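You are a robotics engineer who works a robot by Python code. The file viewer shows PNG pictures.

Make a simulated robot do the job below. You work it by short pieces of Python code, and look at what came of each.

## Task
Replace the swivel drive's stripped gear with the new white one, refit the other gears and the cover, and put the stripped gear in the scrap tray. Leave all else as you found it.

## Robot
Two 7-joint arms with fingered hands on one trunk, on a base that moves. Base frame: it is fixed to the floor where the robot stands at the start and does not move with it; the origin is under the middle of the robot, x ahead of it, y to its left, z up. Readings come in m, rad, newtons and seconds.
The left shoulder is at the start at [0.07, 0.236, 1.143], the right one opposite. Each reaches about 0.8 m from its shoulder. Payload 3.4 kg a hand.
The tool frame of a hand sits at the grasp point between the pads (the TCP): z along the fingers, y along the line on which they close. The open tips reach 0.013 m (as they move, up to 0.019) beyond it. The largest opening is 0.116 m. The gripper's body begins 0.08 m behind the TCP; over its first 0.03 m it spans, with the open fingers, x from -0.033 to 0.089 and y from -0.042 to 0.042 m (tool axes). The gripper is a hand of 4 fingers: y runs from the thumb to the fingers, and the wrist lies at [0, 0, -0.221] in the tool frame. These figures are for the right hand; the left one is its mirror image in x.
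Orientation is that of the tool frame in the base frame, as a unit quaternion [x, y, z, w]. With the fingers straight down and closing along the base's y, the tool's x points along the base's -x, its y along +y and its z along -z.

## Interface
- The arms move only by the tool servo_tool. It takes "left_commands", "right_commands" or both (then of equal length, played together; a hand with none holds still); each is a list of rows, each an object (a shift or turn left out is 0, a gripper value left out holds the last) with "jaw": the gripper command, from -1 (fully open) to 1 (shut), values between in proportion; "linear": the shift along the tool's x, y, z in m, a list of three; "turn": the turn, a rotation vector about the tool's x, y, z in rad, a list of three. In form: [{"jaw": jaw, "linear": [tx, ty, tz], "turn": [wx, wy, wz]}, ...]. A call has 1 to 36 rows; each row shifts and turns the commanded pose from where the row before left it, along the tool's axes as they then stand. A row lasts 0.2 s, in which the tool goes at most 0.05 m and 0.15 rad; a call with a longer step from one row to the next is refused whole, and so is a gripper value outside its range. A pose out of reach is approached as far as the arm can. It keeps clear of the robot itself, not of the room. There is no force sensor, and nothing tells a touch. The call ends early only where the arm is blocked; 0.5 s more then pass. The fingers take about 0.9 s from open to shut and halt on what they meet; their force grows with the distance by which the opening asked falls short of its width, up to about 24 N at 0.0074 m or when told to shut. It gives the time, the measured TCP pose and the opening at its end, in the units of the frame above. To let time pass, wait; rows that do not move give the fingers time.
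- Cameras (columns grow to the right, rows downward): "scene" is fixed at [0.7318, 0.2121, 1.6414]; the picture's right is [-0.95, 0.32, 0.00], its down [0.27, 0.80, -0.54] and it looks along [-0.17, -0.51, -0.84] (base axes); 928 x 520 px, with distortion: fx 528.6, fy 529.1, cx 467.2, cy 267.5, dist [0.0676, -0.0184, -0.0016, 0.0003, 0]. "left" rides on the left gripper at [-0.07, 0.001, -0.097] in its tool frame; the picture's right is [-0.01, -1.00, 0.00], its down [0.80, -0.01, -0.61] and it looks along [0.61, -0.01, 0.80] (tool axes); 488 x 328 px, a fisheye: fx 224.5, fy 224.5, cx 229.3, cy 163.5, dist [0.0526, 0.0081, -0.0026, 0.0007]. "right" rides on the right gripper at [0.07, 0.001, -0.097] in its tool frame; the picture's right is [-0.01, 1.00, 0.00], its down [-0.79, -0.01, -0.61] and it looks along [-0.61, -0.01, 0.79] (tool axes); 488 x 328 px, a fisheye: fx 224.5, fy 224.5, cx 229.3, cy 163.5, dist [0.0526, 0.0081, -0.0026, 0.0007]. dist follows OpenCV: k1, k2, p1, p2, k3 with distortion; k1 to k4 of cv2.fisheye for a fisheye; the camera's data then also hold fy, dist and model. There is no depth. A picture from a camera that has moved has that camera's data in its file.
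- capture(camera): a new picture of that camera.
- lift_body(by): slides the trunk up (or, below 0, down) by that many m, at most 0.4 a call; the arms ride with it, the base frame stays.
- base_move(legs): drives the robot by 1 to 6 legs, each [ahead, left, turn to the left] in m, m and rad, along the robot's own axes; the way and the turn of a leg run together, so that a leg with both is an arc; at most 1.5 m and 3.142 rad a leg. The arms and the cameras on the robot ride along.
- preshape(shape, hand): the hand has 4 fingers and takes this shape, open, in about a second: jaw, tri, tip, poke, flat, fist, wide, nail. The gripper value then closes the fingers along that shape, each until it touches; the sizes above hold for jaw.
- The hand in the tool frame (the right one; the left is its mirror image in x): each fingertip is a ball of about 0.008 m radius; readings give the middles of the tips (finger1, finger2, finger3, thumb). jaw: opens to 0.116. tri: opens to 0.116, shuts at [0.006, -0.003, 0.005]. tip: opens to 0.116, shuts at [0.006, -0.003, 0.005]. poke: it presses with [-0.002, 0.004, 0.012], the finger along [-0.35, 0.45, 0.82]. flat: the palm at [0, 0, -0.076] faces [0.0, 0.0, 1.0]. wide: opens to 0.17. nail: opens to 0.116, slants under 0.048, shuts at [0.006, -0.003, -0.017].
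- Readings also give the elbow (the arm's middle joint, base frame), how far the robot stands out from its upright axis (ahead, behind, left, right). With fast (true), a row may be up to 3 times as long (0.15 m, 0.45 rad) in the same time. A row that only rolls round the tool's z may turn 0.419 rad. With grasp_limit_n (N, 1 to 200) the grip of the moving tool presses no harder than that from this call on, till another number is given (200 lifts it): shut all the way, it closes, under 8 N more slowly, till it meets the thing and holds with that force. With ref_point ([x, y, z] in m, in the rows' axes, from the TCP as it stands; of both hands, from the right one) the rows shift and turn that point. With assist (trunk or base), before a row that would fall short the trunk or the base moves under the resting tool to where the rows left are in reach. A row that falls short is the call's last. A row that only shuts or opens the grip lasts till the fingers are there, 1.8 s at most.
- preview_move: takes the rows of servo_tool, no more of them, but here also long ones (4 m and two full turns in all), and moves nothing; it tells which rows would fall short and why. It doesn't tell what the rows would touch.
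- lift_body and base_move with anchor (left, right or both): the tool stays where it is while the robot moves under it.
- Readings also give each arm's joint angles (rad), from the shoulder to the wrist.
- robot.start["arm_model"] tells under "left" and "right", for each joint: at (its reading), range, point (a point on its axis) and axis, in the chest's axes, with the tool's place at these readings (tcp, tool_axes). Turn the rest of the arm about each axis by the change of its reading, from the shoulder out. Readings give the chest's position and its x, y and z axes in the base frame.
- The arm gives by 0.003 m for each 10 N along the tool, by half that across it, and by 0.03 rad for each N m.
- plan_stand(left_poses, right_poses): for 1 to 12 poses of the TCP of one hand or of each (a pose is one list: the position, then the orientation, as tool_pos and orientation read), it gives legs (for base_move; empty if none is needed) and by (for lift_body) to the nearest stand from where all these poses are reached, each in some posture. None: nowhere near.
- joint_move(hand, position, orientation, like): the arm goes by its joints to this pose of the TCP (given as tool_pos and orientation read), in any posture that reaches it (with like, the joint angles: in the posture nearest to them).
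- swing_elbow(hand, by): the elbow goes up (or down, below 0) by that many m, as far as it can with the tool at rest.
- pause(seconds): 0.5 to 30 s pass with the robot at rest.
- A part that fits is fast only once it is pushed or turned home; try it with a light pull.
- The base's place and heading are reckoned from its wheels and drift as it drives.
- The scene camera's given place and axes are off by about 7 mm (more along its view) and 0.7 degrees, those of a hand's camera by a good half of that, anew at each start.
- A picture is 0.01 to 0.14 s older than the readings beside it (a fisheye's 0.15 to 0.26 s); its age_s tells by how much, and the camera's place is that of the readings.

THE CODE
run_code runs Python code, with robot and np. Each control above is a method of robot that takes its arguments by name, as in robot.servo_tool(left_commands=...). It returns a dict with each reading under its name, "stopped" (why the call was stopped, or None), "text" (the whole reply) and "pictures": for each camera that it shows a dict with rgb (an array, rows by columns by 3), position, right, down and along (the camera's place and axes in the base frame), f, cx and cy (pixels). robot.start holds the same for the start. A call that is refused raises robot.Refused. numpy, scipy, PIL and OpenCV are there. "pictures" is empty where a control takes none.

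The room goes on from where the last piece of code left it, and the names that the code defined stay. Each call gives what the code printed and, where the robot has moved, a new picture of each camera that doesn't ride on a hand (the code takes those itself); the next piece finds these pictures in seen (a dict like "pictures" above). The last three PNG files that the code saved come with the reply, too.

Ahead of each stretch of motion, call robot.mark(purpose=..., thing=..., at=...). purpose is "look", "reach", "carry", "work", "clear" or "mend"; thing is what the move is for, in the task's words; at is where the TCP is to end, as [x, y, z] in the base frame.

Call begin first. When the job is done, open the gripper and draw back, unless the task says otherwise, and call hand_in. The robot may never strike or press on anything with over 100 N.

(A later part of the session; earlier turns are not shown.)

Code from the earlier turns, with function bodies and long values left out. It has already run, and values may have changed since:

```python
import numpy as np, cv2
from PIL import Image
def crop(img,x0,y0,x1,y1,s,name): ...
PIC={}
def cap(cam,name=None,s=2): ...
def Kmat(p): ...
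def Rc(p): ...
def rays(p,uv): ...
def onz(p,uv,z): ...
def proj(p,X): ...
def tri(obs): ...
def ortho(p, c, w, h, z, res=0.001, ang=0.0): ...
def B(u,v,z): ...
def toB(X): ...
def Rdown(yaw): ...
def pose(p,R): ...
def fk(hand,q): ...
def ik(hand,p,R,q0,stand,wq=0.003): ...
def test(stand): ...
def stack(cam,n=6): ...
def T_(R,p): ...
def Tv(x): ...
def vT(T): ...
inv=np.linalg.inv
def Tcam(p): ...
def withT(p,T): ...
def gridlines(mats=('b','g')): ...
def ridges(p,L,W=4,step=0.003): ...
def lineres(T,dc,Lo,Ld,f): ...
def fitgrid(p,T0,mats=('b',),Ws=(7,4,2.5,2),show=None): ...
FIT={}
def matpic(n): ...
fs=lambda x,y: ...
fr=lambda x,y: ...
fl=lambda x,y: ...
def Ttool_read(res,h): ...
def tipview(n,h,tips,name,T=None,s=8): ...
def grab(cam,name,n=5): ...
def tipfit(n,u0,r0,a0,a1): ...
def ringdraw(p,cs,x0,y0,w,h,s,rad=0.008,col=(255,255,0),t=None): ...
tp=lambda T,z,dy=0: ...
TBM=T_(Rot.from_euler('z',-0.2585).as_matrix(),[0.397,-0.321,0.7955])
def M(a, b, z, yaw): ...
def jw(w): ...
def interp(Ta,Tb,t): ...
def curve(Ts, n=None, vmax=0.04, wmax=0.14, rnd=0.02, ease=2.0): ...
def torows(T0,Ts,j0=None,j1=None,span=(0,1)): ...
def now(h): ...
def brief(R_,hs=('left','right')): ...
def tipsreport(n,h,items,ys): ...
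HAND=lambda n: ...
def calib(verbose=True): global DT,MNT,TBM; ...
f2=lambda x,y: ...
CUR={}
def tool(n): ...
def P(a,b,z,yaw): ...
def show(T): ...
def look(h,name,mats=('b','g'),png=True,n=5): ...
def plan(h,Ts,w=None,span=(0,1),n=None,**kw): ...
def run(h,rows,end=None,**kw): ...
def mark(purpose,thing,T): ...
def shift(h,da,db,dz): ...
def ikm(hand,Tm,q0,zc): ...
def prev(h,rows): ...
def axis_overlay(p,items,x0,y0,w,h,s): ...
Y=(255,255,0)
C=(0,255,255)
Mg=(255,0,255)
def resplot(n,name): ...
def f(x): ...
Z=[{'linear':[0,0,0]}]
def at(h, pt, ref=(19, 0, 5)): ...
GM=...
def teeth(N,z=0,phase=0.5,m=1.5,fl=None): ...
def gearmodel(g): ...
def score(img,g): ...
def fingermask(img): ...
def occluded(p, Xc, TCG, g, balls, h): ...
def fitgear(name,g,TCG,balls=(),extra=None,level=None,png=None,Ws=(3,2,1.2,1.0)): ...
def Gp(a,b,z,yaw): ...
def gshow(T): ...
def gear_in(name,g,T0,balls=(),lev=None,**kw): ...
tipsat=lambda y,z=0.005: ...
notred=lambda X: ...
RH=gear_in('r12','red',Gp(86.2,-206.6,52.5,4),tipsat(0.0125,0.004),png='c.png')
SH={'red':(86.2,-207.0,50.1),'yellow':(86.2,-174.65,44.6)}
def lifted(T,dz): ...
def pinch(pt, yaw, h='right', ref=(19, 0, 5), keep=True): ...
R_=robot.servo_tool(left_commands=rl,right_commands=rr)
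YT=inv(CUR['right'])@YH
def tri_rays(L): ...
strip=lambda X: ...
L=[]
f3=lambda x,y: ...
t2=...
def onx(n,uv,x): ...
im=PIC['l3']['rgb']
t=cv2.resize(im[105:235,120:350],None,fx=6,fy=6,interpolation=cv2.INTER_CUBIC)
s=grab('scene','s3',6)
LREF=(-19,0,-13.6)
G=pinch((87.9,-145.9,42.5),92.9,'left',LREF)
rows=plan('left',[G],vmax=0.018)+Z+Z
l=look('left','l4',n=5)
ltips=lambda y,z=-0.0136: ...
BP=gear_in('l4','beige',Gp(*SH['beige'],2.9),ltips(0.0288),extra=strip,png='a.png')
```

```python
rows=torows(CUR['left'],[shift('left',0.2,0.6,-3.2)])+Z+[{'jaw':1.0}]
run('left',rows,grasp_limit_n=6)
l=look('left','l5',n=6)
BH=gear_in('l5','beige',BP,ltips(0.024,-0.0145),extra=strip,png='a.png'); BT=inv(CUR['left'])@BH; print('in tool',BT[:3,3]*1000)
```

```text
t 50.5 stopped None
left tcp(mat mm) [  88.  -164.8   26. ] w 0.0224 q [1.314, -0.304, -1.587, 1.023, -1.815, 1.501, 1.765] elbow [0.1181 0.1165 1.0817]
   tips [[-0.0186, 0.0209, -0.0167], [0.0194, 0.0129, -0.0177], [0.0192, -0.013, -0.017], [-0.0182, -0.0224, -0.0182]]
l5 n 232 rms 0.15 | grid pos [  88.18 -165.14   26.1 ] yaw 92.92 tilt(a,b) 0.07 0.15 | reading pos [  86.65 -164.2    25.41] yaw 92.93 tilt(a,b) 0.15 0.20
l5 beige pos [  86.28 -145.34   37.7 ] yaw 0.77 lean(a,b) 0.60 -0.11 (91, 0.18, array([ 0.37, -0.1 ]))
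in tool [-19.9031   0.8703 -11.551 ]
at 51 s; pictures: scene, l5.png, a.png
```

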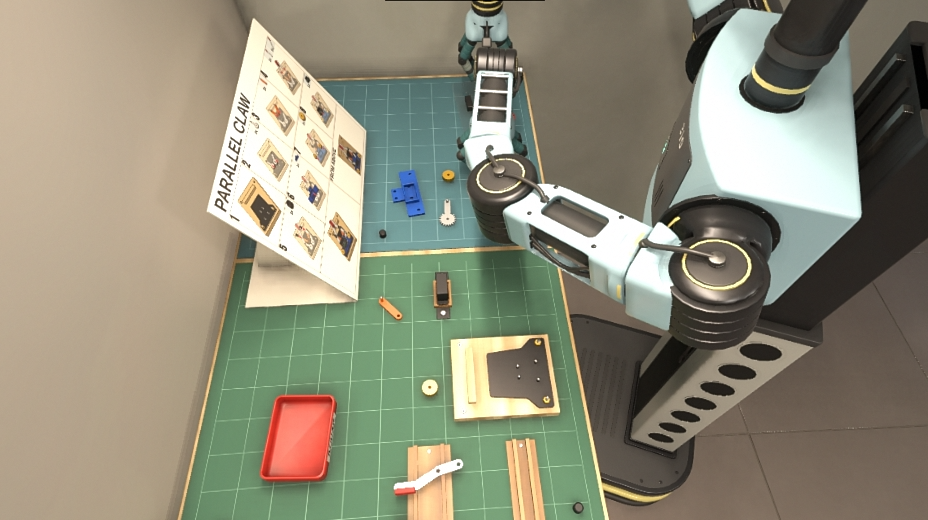

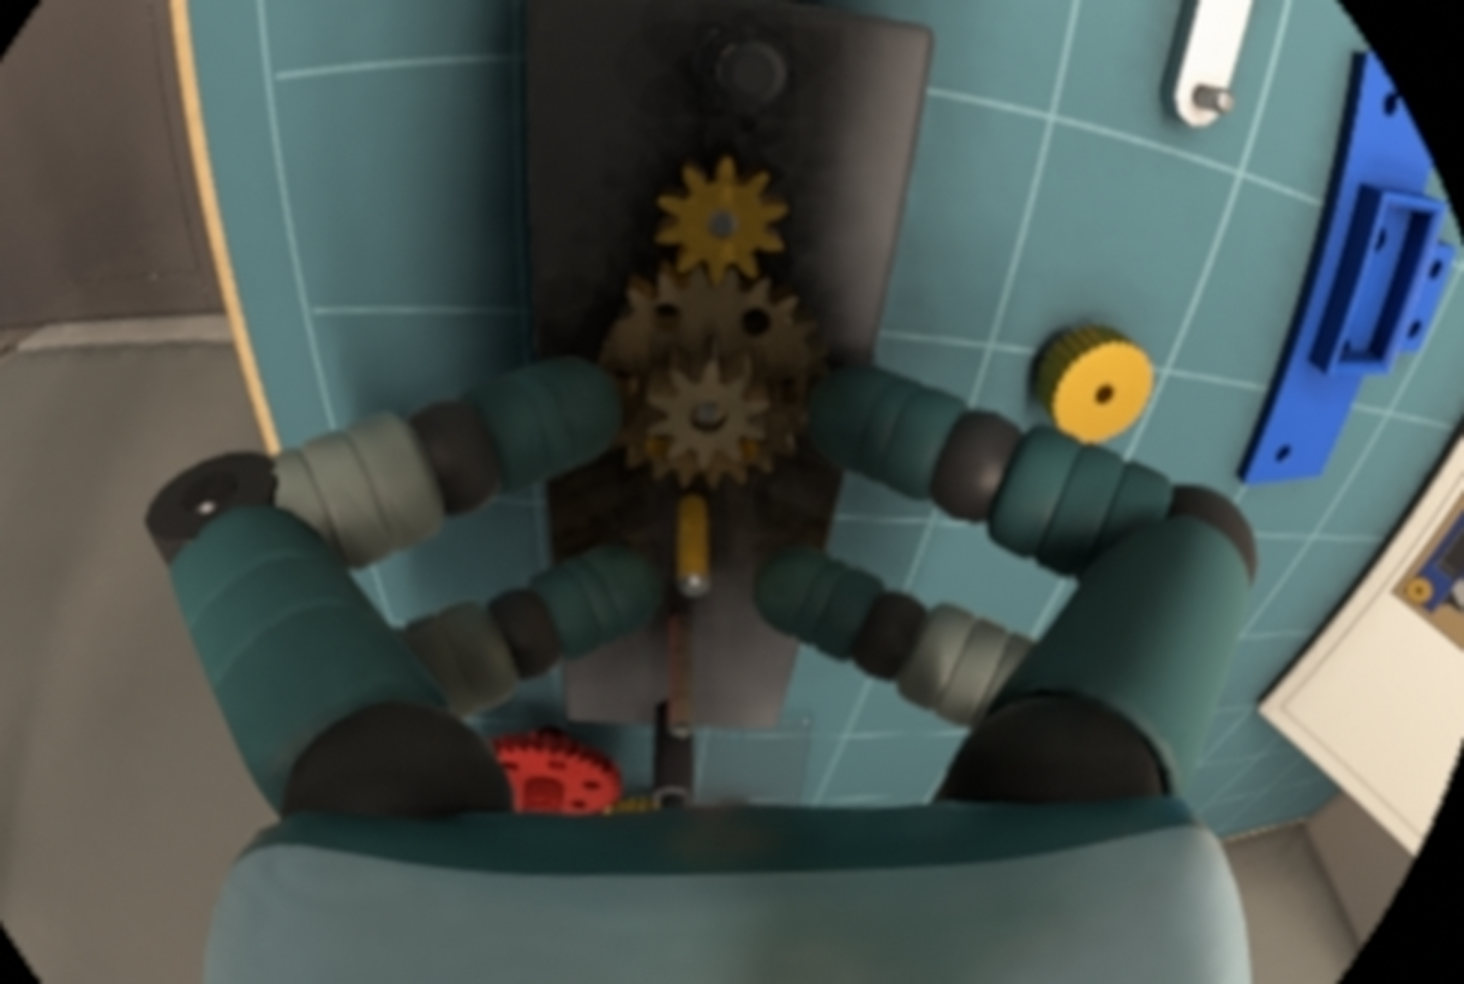

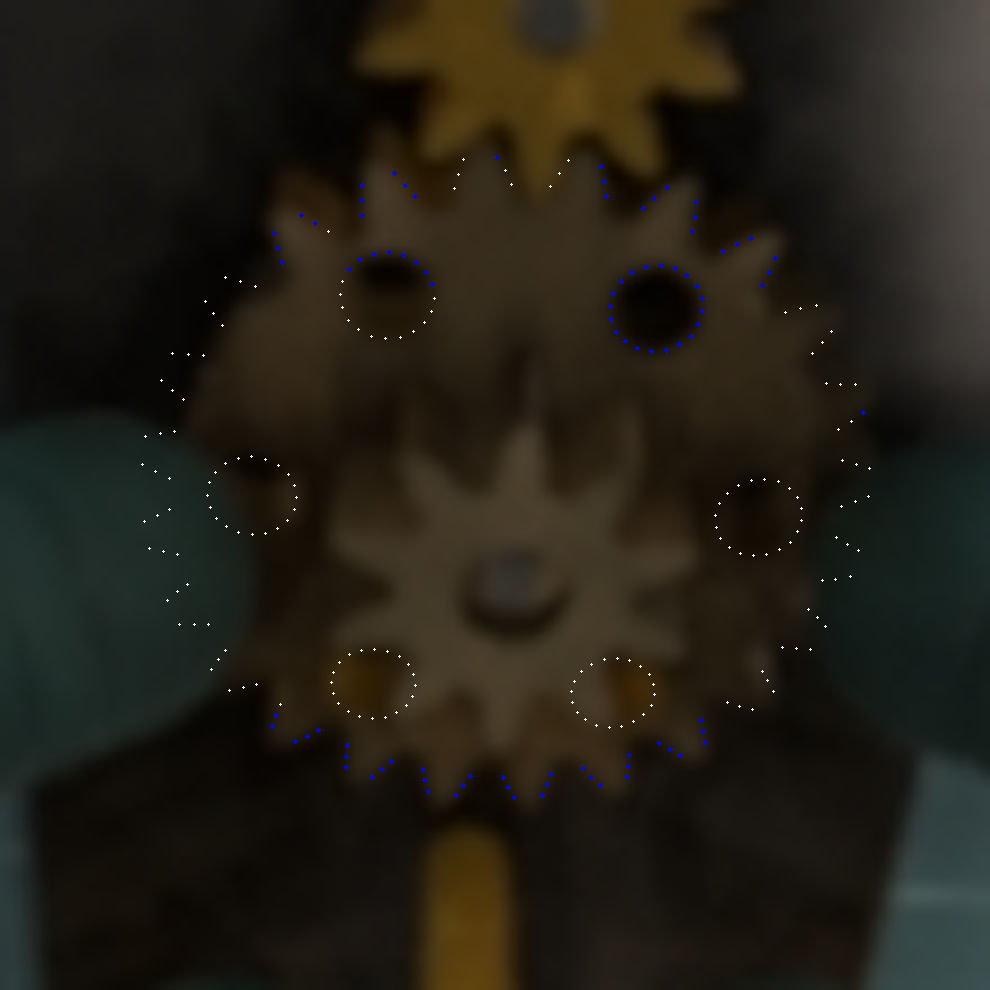

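```python
r=look('right','r21',n=3)
print(R_['right_grip_width'])
s=grab('scene','s4',3); crop(s['rgb'],420,20,580,190,6,'b.png')
```

```text
r21 n 427 rms 0.17 | grid pos [  83.91 -369.1    92.4 ] yaw -94.17 tilt(a,b) -0.33 0.22 | reading pos [  83.62 -368.01   93.1 ] yaw -94.16 tilt(a,b) -0.36 0.14
0.034
at 51 s; pictures: r21.png, b.png
```

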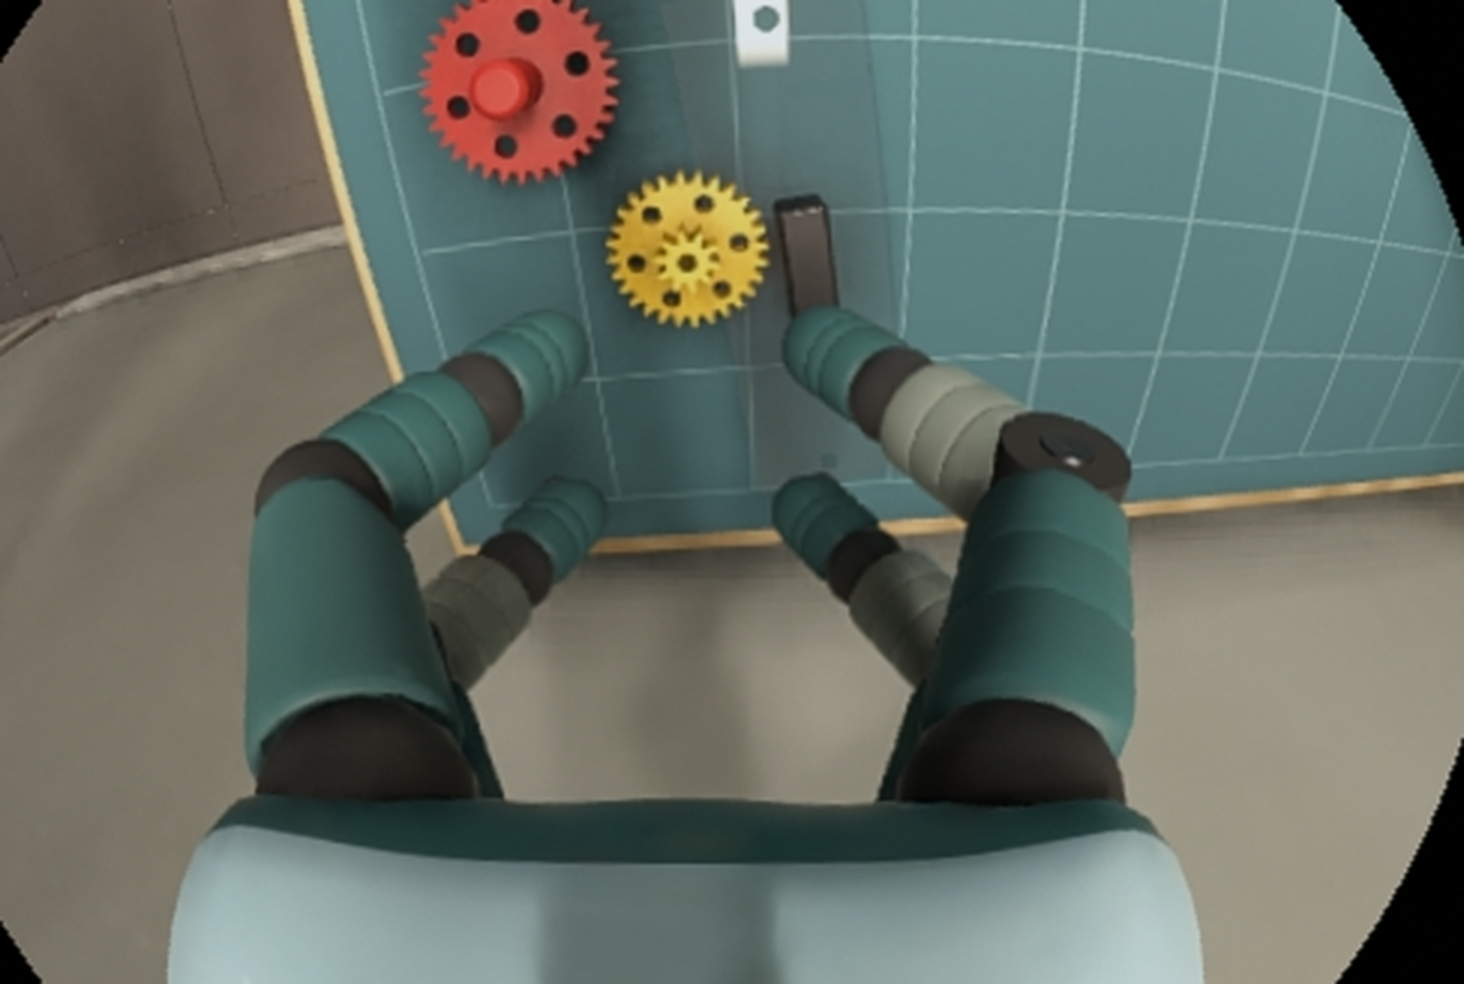

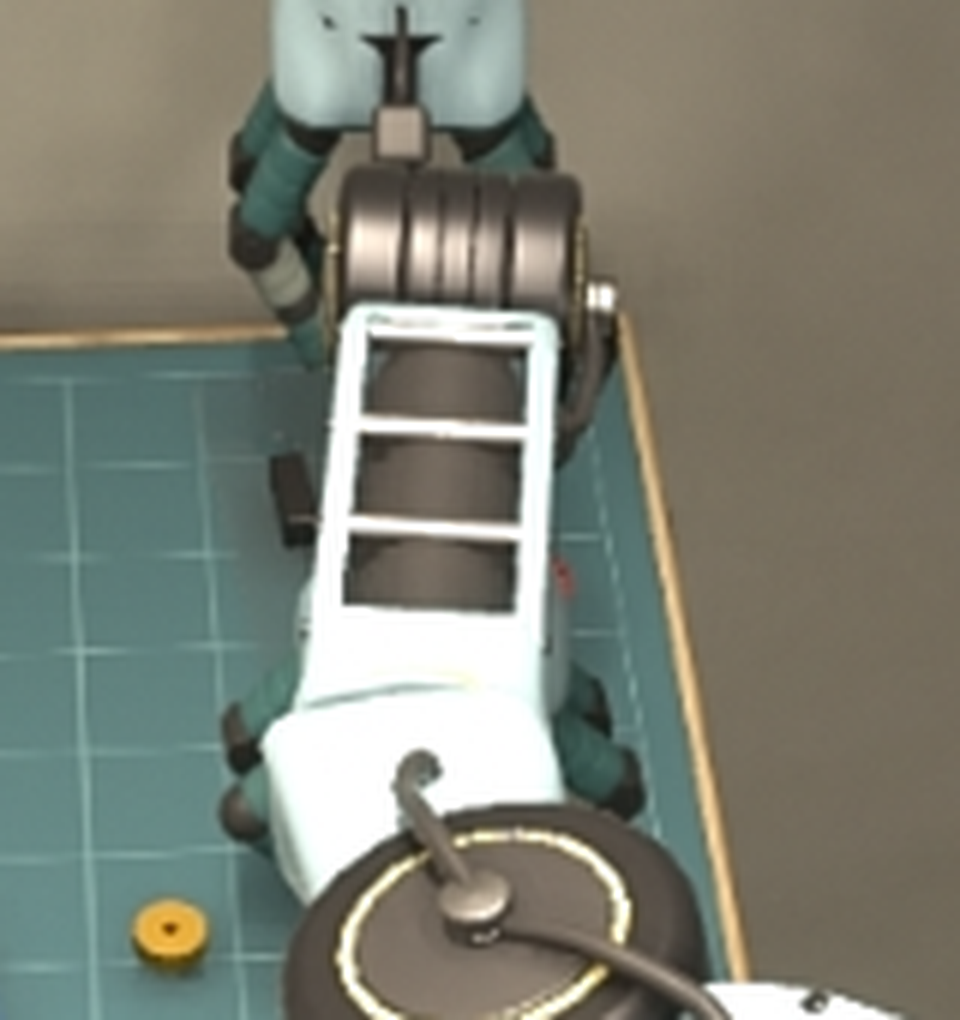

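```python
YP=gear_in('r21','yellow',Gp(85,-351,13.7,7),png='b.png')
RP=gear_in('r21','red',Gp(45,-305,19.85,11.4))
STRIP_PARK=(80,95)
mark('carry','stripped gear',P(80,76,-4,92))
rows=torows(CUR['left'],[shift('left',0,0,z) for z in (3,9,16,22,25)])+Z
run('left',rows)
l=look('left','l6',n=6)
BH=gear_in('l6','beige',CUR['left']@BT,ltips(0.022,-0.0175),extra=strip,png='a.png'); print('in tool',(inv(CUR['left'])@BH)[:3,3]*1000)
```

```text
r21 yellow pos [  86.84 -340.11   52.78] yaw 4.84 lean(a,b) 0.22 -14.98 (62, 0.42, array([-0.17, -0.41]))
r21 red pos [  45.88 -304.7    19.27] yaw 10.58 lean(a,b) 1.12 0.30 (262, 0.14, array([-0.16,  0.07]))
t 52.4 stopped None
left tcp(mat mm) [  88.3 -165.    49.7] w 0.0 q [1.356, -0.297, -1.552, 1.051, -1.792, 1.543, 1.778] elbow [0.1226 0.1164 1.0914]
   tips [[-0.0187, 0.0069, -0.0162], [0.0195, 0.0054, -0.0162], [0.0189, -0.0056, -0.0162], [-0.0188, -0.0066, -0.0169]]
l6 n 294 rms 0.16 | grid pos [  88.78 -165.67   50.64] yaw 92.94 tilt(a,b) 0.06 0.12 | reading pos [  87.58 -165.58   51.45] yaw 92.98 tilt(a,b) 0.22 0.18
l6 beige pos [  78.71 -122.12  126.39] yaw 51.16 lean(a,b) 50.58 7.26 (3, 0.0, array([-0.,  0.]))
in tool [-44.1764   7.7264 -75.6688]
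at 52 s; pictures: scene, b.png, l6.png, a.png
```

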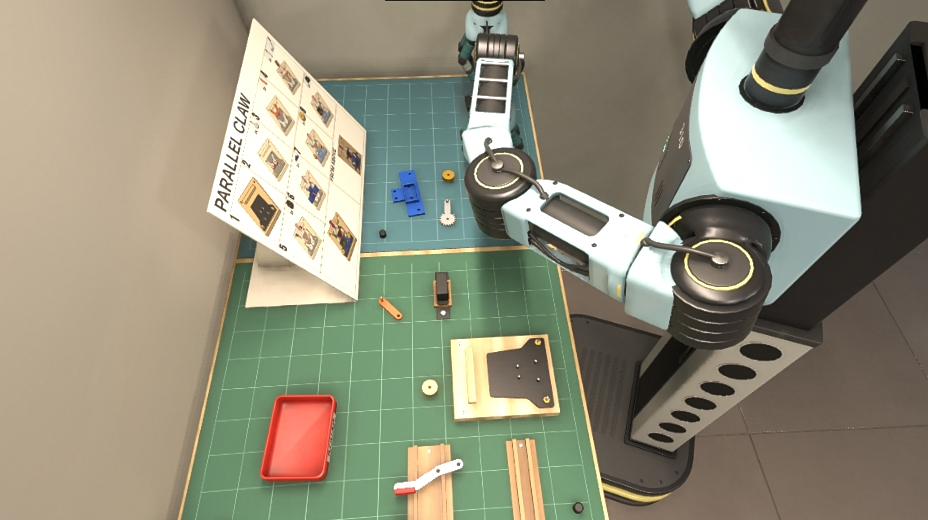

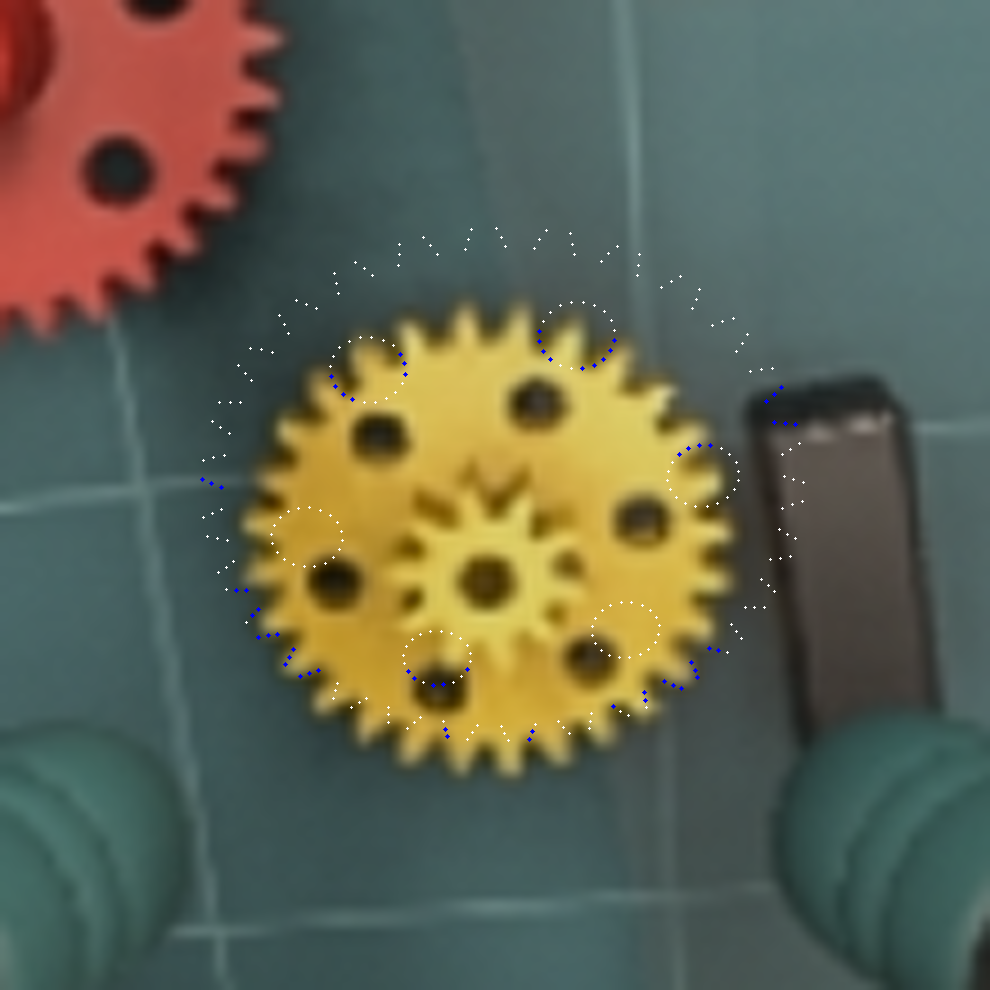

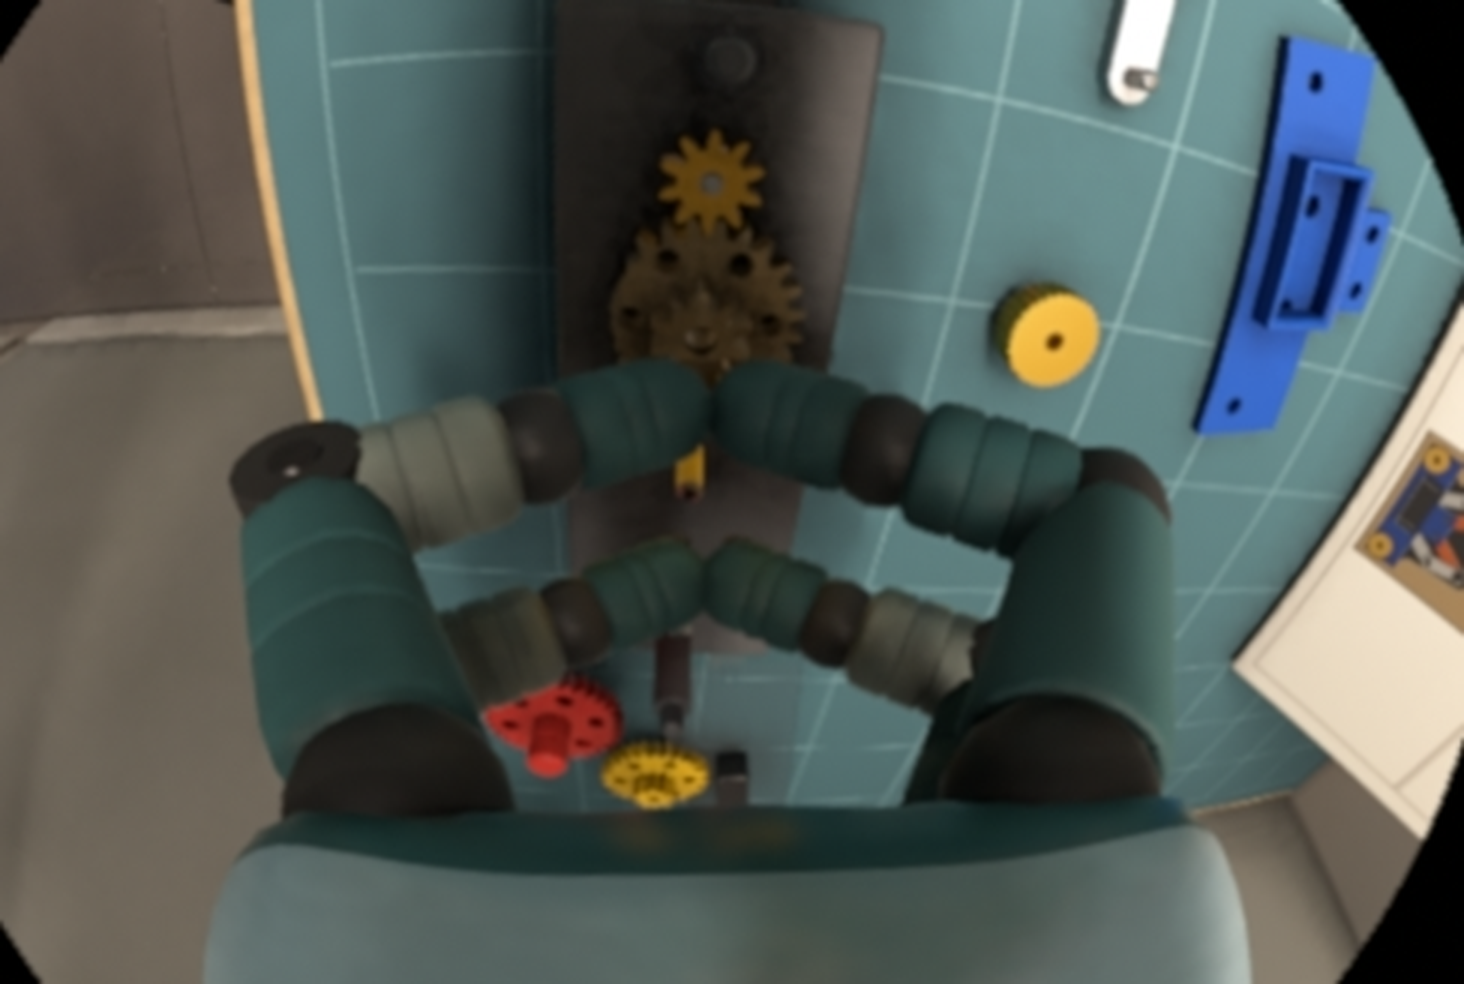

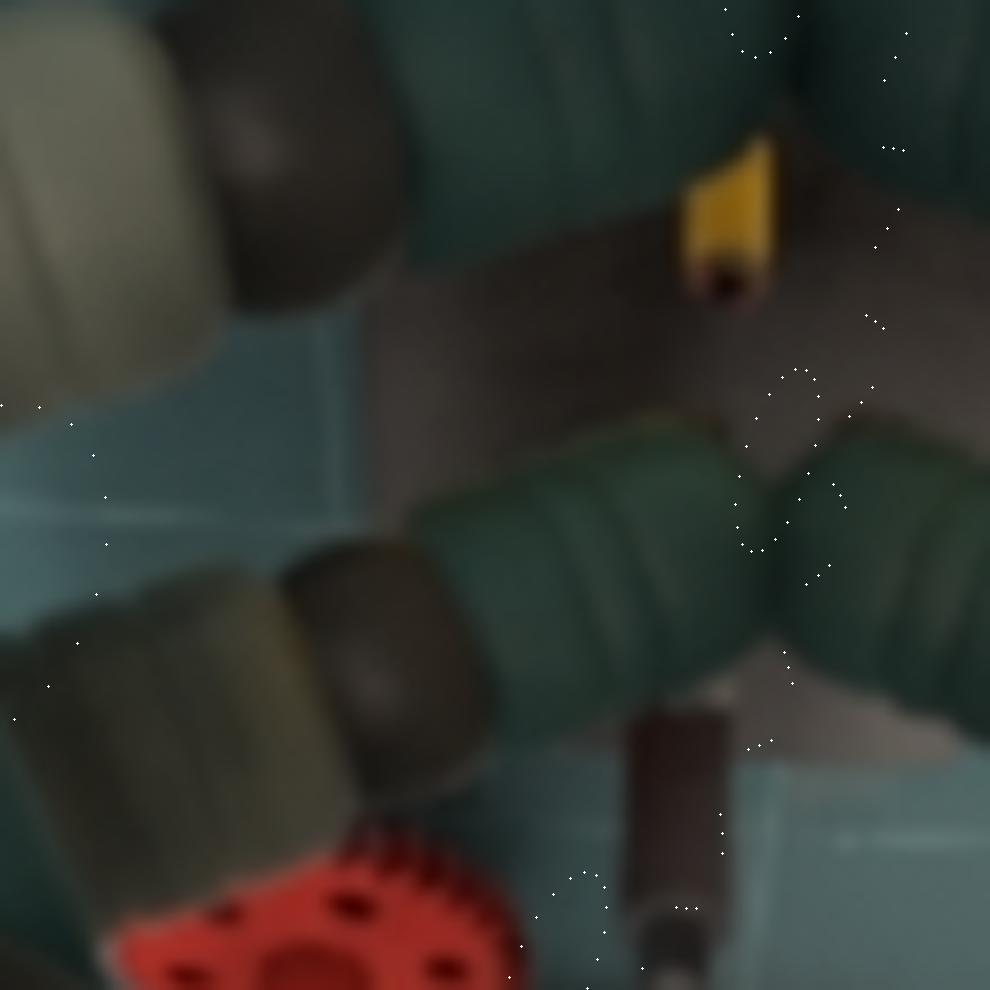

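```python
tiles=[]
for n in ('r4','r5','r6','r7'):
    im=PIC[n]['rgb']; t=cv2.resize(im[95:200,190:270],None,fx=5,fy=5,interpolation=cv2.INTER_CUBIC); tiles.append(np.clip(255*(t/255.)**0.55*1.15,0,255).astype(np.uint8))
row1=np.hstack(tiles); tiles=[]
for n in ('r17','r18','r19','r20'):
    im=PIC[n]['rgb']; t=cv2.resize(im[85:145,250:300],None,fx=8,fy=8,interpolation=cv2.INTER_CUBIC); tiles.append(t)
Image.fromarray(np.vstack([row1,np.hstack(tiles)])).save('a.png')
def ball(n,u0,r0,a0,a1,x):
    c,ang,e=tipfit(n,u0,r0,a0,a1); T=MNT[HAND(n)]; dv=T[:3,:3]@c; o=T[:3,3]
    D=0.0078/np.sin(ang); return np.round((o+dv*(x-o[0])/dv[0])*1000,2),round(float(e),2)
for n,ul,ur in (('r18',(178,117),(282,116)),('r19',(176,116.5),(284,115.5)),('r20',(178,116.5),(282,115.5))):
    print(n,ball(n,ul,13,55,125,0.019),ball(n,ur,13,55,125,0.019))
    T=gear_in(n,'yellow',tool(n)@YT,tipsat(0.029)); print('    gear in tool',(inv(tool(n))@T)[:3,3]*1000)
for n in ('r12','r13','r14','r15'):
    T=gear_in(n,'red',tool(n)@inv(tool('r12'))@RH@Gp(0,0,0 if n<'r14' else 3.5,{'r12':0,'r13':2.6}.get(n,7.5)),tipsat(0.0125,0.004)); print('    gear in tool',(inv(tool(n))@T)[:3,3]*1000)
for n,a,b in (('l5',(458,455),(570,405)),('l6',(540,445),(660,410)),('r12',(550,388),(618,348)),('r15',(550,390),(618,352)),('r18',(468,393),(533,351))):
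    x=-0.019 if n[0]=='l' else 0.019; A,B_=onx(n,a,x),onx(n,b,x); print(n,A,B_,'tilt',np.degrees(np.arctan2(abs(A[1]-B_[1]),B_[2]-A[2])))
```

```text
r18 (array([ 19.  , -27.85,  10.35]), 0.25) (array([19.  , 27.29, -0.  ]), 0.1)
r18 yellow pos [  86.25 -174.51   44.86] yaw -3.89 lean(a,b) 0.07 0.32 (245, 0.17, array([-0.12, -0.17]))
    gear in tool [19.3595 -0.172   2.2103]
r19 (array([ 19.  , -31.07,  17.41]), 0.35) (array([19.  , 28.85,  1.31]), 0.09)
r19 yellow pos [  86.9  -174.57   85.94] yaw -3.96 lean(a,b) 0.46 -0.09 (252, 0.18, array([-0.18, -0.13]))
    gear in tool [19.3276  0.3772  3.3506]
r20 (array([ 19.  , -28.09,  10.62]), 0.23) (array([19.  , 27.9 ,  1.19]), 0.11)
r20 yellow pos [  85.84 -349.84   88.64] yaw -4.37 lean(a,b) 0.66 0.27 (248, 0.18, array([-0.22, -0.19]))
    gear in tool [19.3266  0.3611  3.7153]
r12 red pos [  86.31 -207.27   52.17] yaw 3.79 lean(a,b) 0.68 0.03 (162, 0.25, array([-0.32,  0.02]))
    gear in tool [18.9178  0.097  15.6773]
r13 red pos [  86.8  -207.94   78.95] yaw 6.39 lean(a,b) 0.34 0.37 (166, 0.24, array([-0.34,  0.04]))
    gear in tool [18.6759  0.0336 15.9309]
r14 red pos [  45.06 -305.24   19.87] yaw 11.30 lean(a,b) 0.46 0.28 (185, 0.17, array([-0.38,  0.07]))
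    gear in tool [18.0025  0.0969 12.1712]
r15 red pos [  45.14 -305.28   19.82] yaw 11.41 lean(a,b) 0.47 0.59 (182, 0.19, array([-0.4 ,  0.08]))
    gear in tool [18.0986  0.0933 13.2633]
l5 [-19.   34.7 -28.9] [-19.   21.1 -15.7] tilt 45.85509739626673
l6 [-19.   23.6 -26.4] [-19.    7.6 -17. ] tilt 59.565764246556604
r12 [ 19. -22.  -9.] [ 19.  -12.2   5.3] tilt 34.42341345503125
r15 [ 19.  -21.9  -9.6] [ 19.  -12.1   3.6] tilt 36.591088267399286
r18 [ 19.  -35.7  -9.7] [ 19.  -27.7   5.1] tilt 28.393019421383006
at 52 s; pictures: a.png
```

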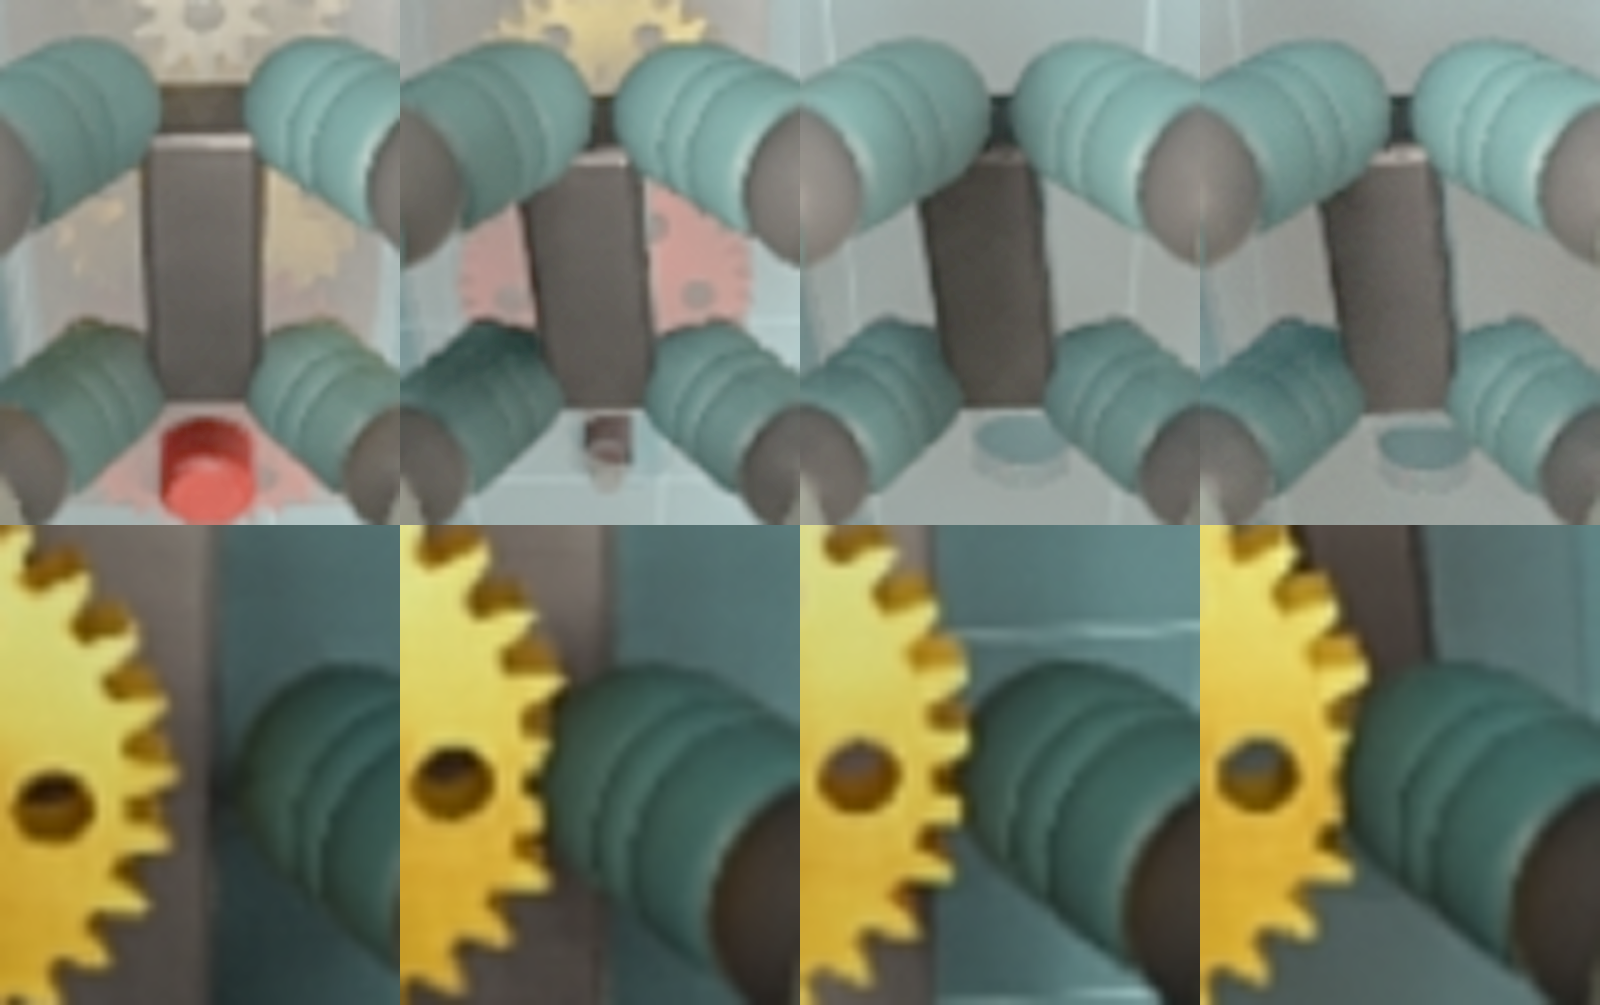

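```python
G=pinch((87.1,-145.8,34.6),90.8,'left',LREF); print(show(G))
robot.mark(purpose='mend',thing='stripped gear',at=list(map(float,(TBM@G)[:3,3])))
rows=[{'jaw':jw(0.045)}]+plan('left',[G],n=5)+Z+Z
if prev('left',rows): run('left',rows)
l=look('left','l7',n=5)
BP=gear_in('l7','beige',Gp(*SH['beige'],0.8),ltips(0.0278,-0.016),extra=strip); print('in tool',(inv(CUR['left'])@BP)[:3,3]*1000)
```

```text
pos [  87.38 -164.77   20.96] yaw 90.80 tilt(a,b) 0.07 0.12
preview: every row is in reach
t 54.9 stopped None
left tcp(mat mm) [  85.5 -164.5   23.9] w 0.0436 q [1.314, -0.307, -1.593, 1.023, -1.815, 1.497, 1.737] elbow [0.1203 0.1138 1.0798]
   tips [[-0.0191, 0.0264, -0.0159], [0.0191, 0.0266, -0.0151], [0.0187, -0.028, -0.0147], [-0.0188, -0.0272, -0.0159]]
l7 n 234 rms 0.14 | grid pos [  86.88 -164.69   24.89] yaw 90.98 tilt(a,b) 0.23 0.16 | reading pos [  86.29 -164.     25.37] yaw 91.02 tilt(a,b) 0.31 0.24
l7 beige pos [  86.38 -145.61   37.07] yaw 0.63 lean(a,b) -0.05 -0.33 (111, 0.22, array([0.27, 0.01]))
in tool [-19.111    0.1247 -12.123 ]
at 55 s; pictures: scene, l7.png
```

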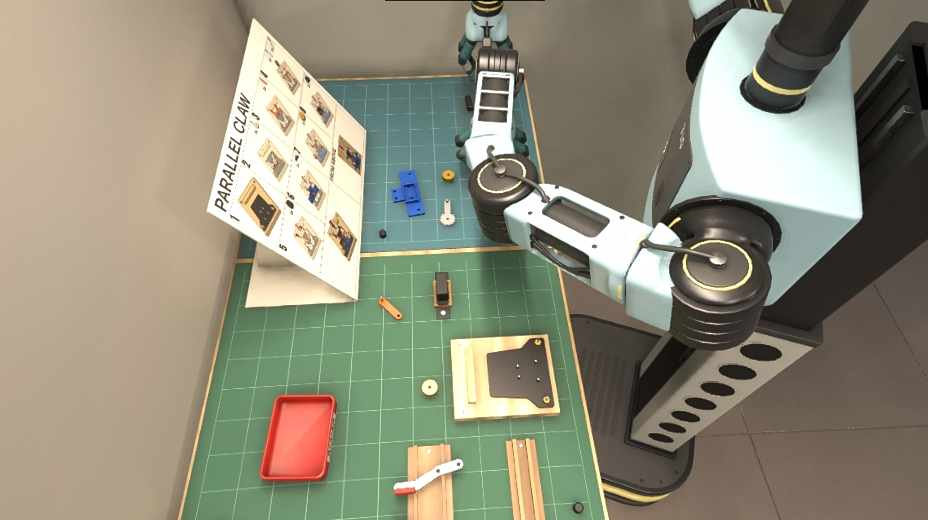

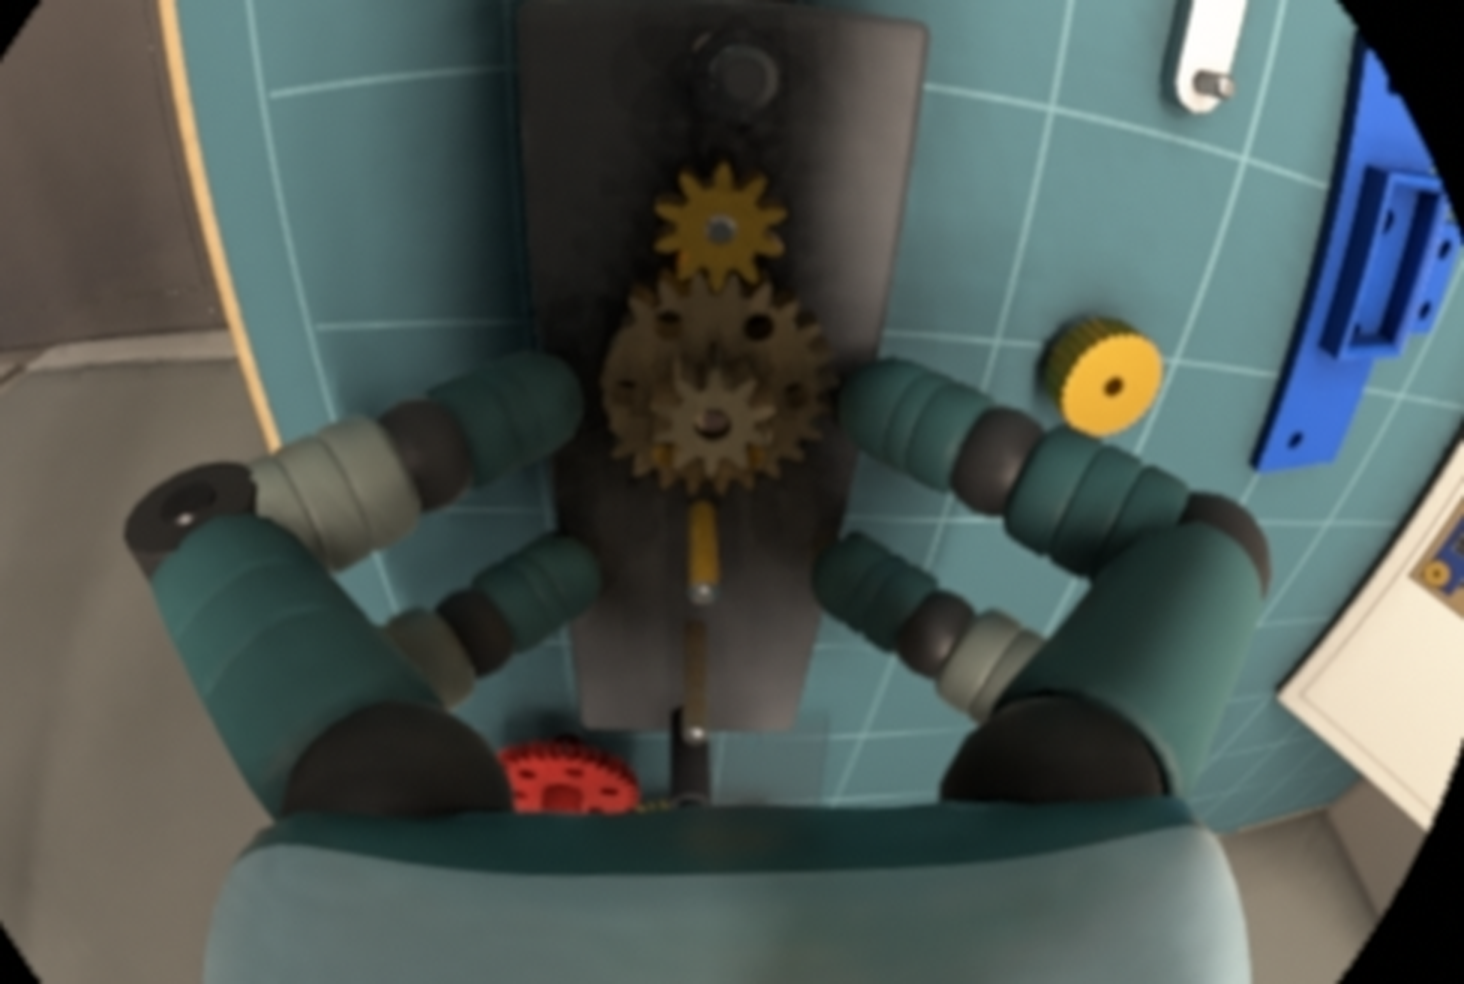

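```python
run('left',[{'jaw':1.0}],grasp_limit_n=8)
l=look('left','l8',n=6)
BH=gear_in('l8','beige',BP,ltips(0.024,-0.017),extra=strip,png='a.png'); BT=inv(CUR['left'])@BH; print('in tool',BT[:3,3]*1000)
```

```text
t 55.8 stopped None
left tcp(mat mm) [  86.2 -162.4   22.7] w 0.0346 q [1.312, -0.307, -1.597, 1.025, -1.819, 1.494, 1.738] elbow [0.1207 0.1165 1.0799]
   tips [[-0.0193, 0.0234, -0.0168], [0.0194, 0.0206, -0.0189], [0.0189, -0.0269, -0.0153], [-0.0189, -0.0265, -0.016]]
l8 n 249 rms 0.15 | grid pos [  87.75 -164.68   22.93] yaw 91.02 tilt(a,b) 0.37 0.21 | reading pos [  86.7  -163.63   23.08] yaw 91.07 tilt(a,b) 0.63 0.24
l8 beige pos [  86.08 -145.6    37.33] yaw 0.55 lean(a,b) 0.09 -0.04 (117, 0.22, array([ 0.32, -0.07]))
in tool [-19.155    1.245  -14.3384]
at 56 s; pictures: scene, l8.png, a.png
```

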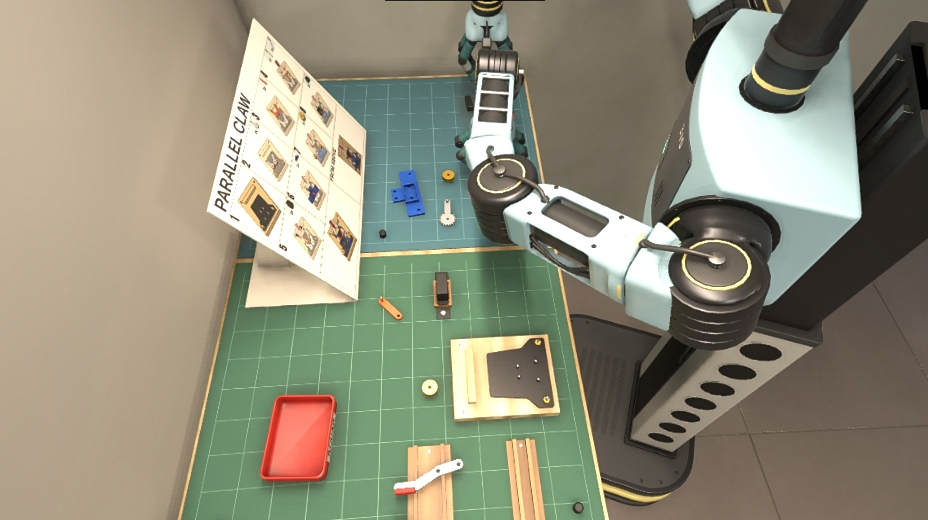

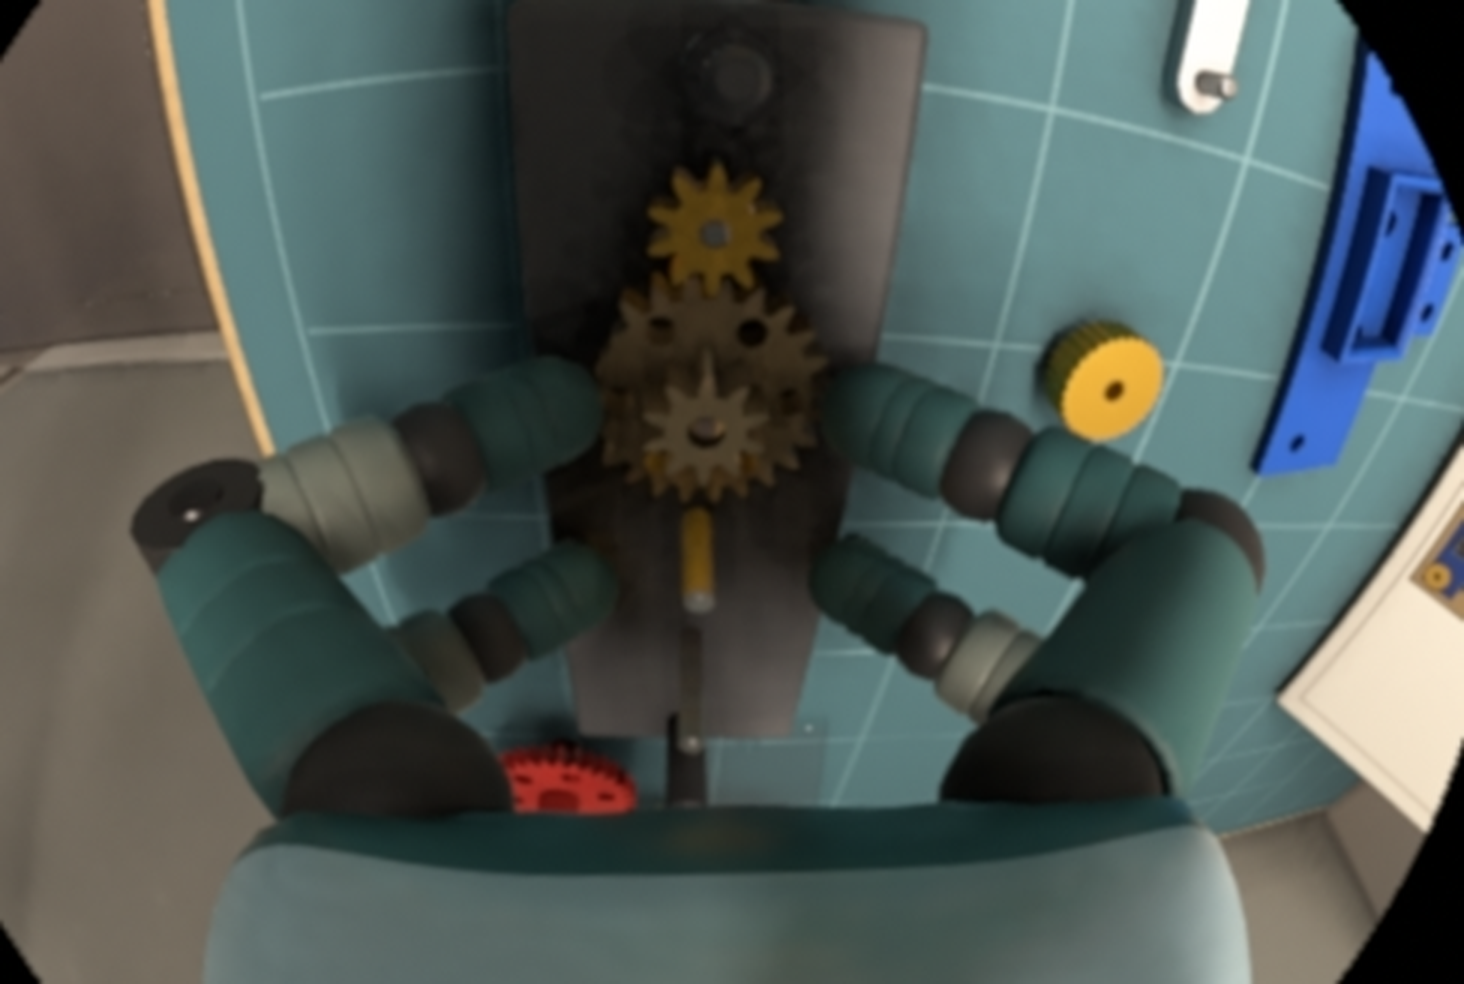

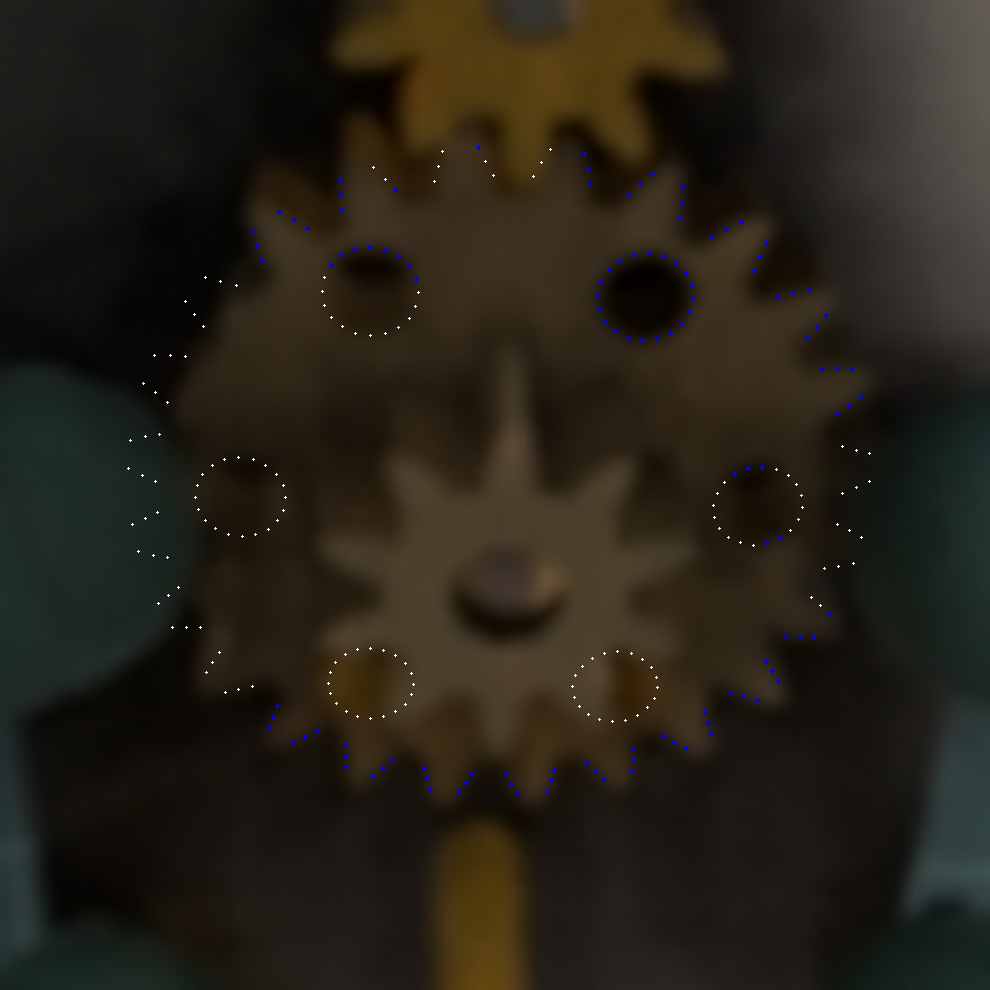

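```python
rows=torows(CUR['left'],[shift('left',0,0,z) for z in (3,4,4,8,12)])+Z+Z
run('left',rows)
l=look('left','l9',n=6)
for dz in (0,7):
    try:
        T=gear_in('l9','beige',Gp(86.3,-145.7,37.3+dz,0.6),ltips(0.023,-0.017),extra=strip); print('in tool',(inv(CUR['left'])@T)[:3,3]*1000)
    except Exception as e: print(e)
```

```text
t 57.8 stopped None
left tcp(mat mm) [  85.8 -164.    33.7] w 0.0129 q [1.332, -0.302, -1.583, 1.04, -1.805, 1.515, 1.744] elbow [0.1216 0.1207 1.0854]
   tips [[-0.0189, 0.012, -0.0209], [0.0189, -0.0025, -0.0215], [0.0186, -0.0167, -0.0198], [-0.0183, -0.0151, -0.02]]
l9 n 258 rms 0.17 | grid pos [  86.6  -164.58   33.64] yaw 90.95 tilt(a,b) 0.29 0.40 | reading pos [  86.11 -163.98   34.95] yaw 90.95 tilt(a,b) 0.34 0.34
l9 beige pos [  86.56 -145.82   36.93] yaw 0.05 lean(a,b) 0.10 -0.45 (59, 0.17, array([0.22, 0.01]))
in tool [-18.781   -0.2886  -3.1594]
numpy/_core/fromnumeric.py:3860: RuntimeWarning: Mean of empty slice.
  return _methods._mean(a, axis=axis, dtype=dtype,
numpy/_core/_methods.py:144: RuntimeWarning: invalid value encountered in scalar divide
  ret = ret.dtype.type(ret / rcount)
numpy/_core/_methods.py:222: RuntimeWarning: Degrees of freedom <= 0 for slice
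  ret = _var(a, axis=axis, dtype=dtype, out=out, ddof=ddof,
numpy/_core/_methods.py:180: RuntimeWarning: invalid value encountered in divide
  arrmean = um.true_divide(arrmean, div, out=arrmean,
numpy/_core/_methods.py:214: RuntimeWarning: invalid value encountered in scalar divide
  ret = ret.dtype.type(ret / rcount)
l9 beige pos [  86.1  -112.    141.85] yaw 152.86 lean(a,b) 54.43 13.52 (0, nan, array([-0., -0.]))
in tool [ -53.3258   -0.9404 -107.8438]
at 58 s; pictures: scene, l9.png
```

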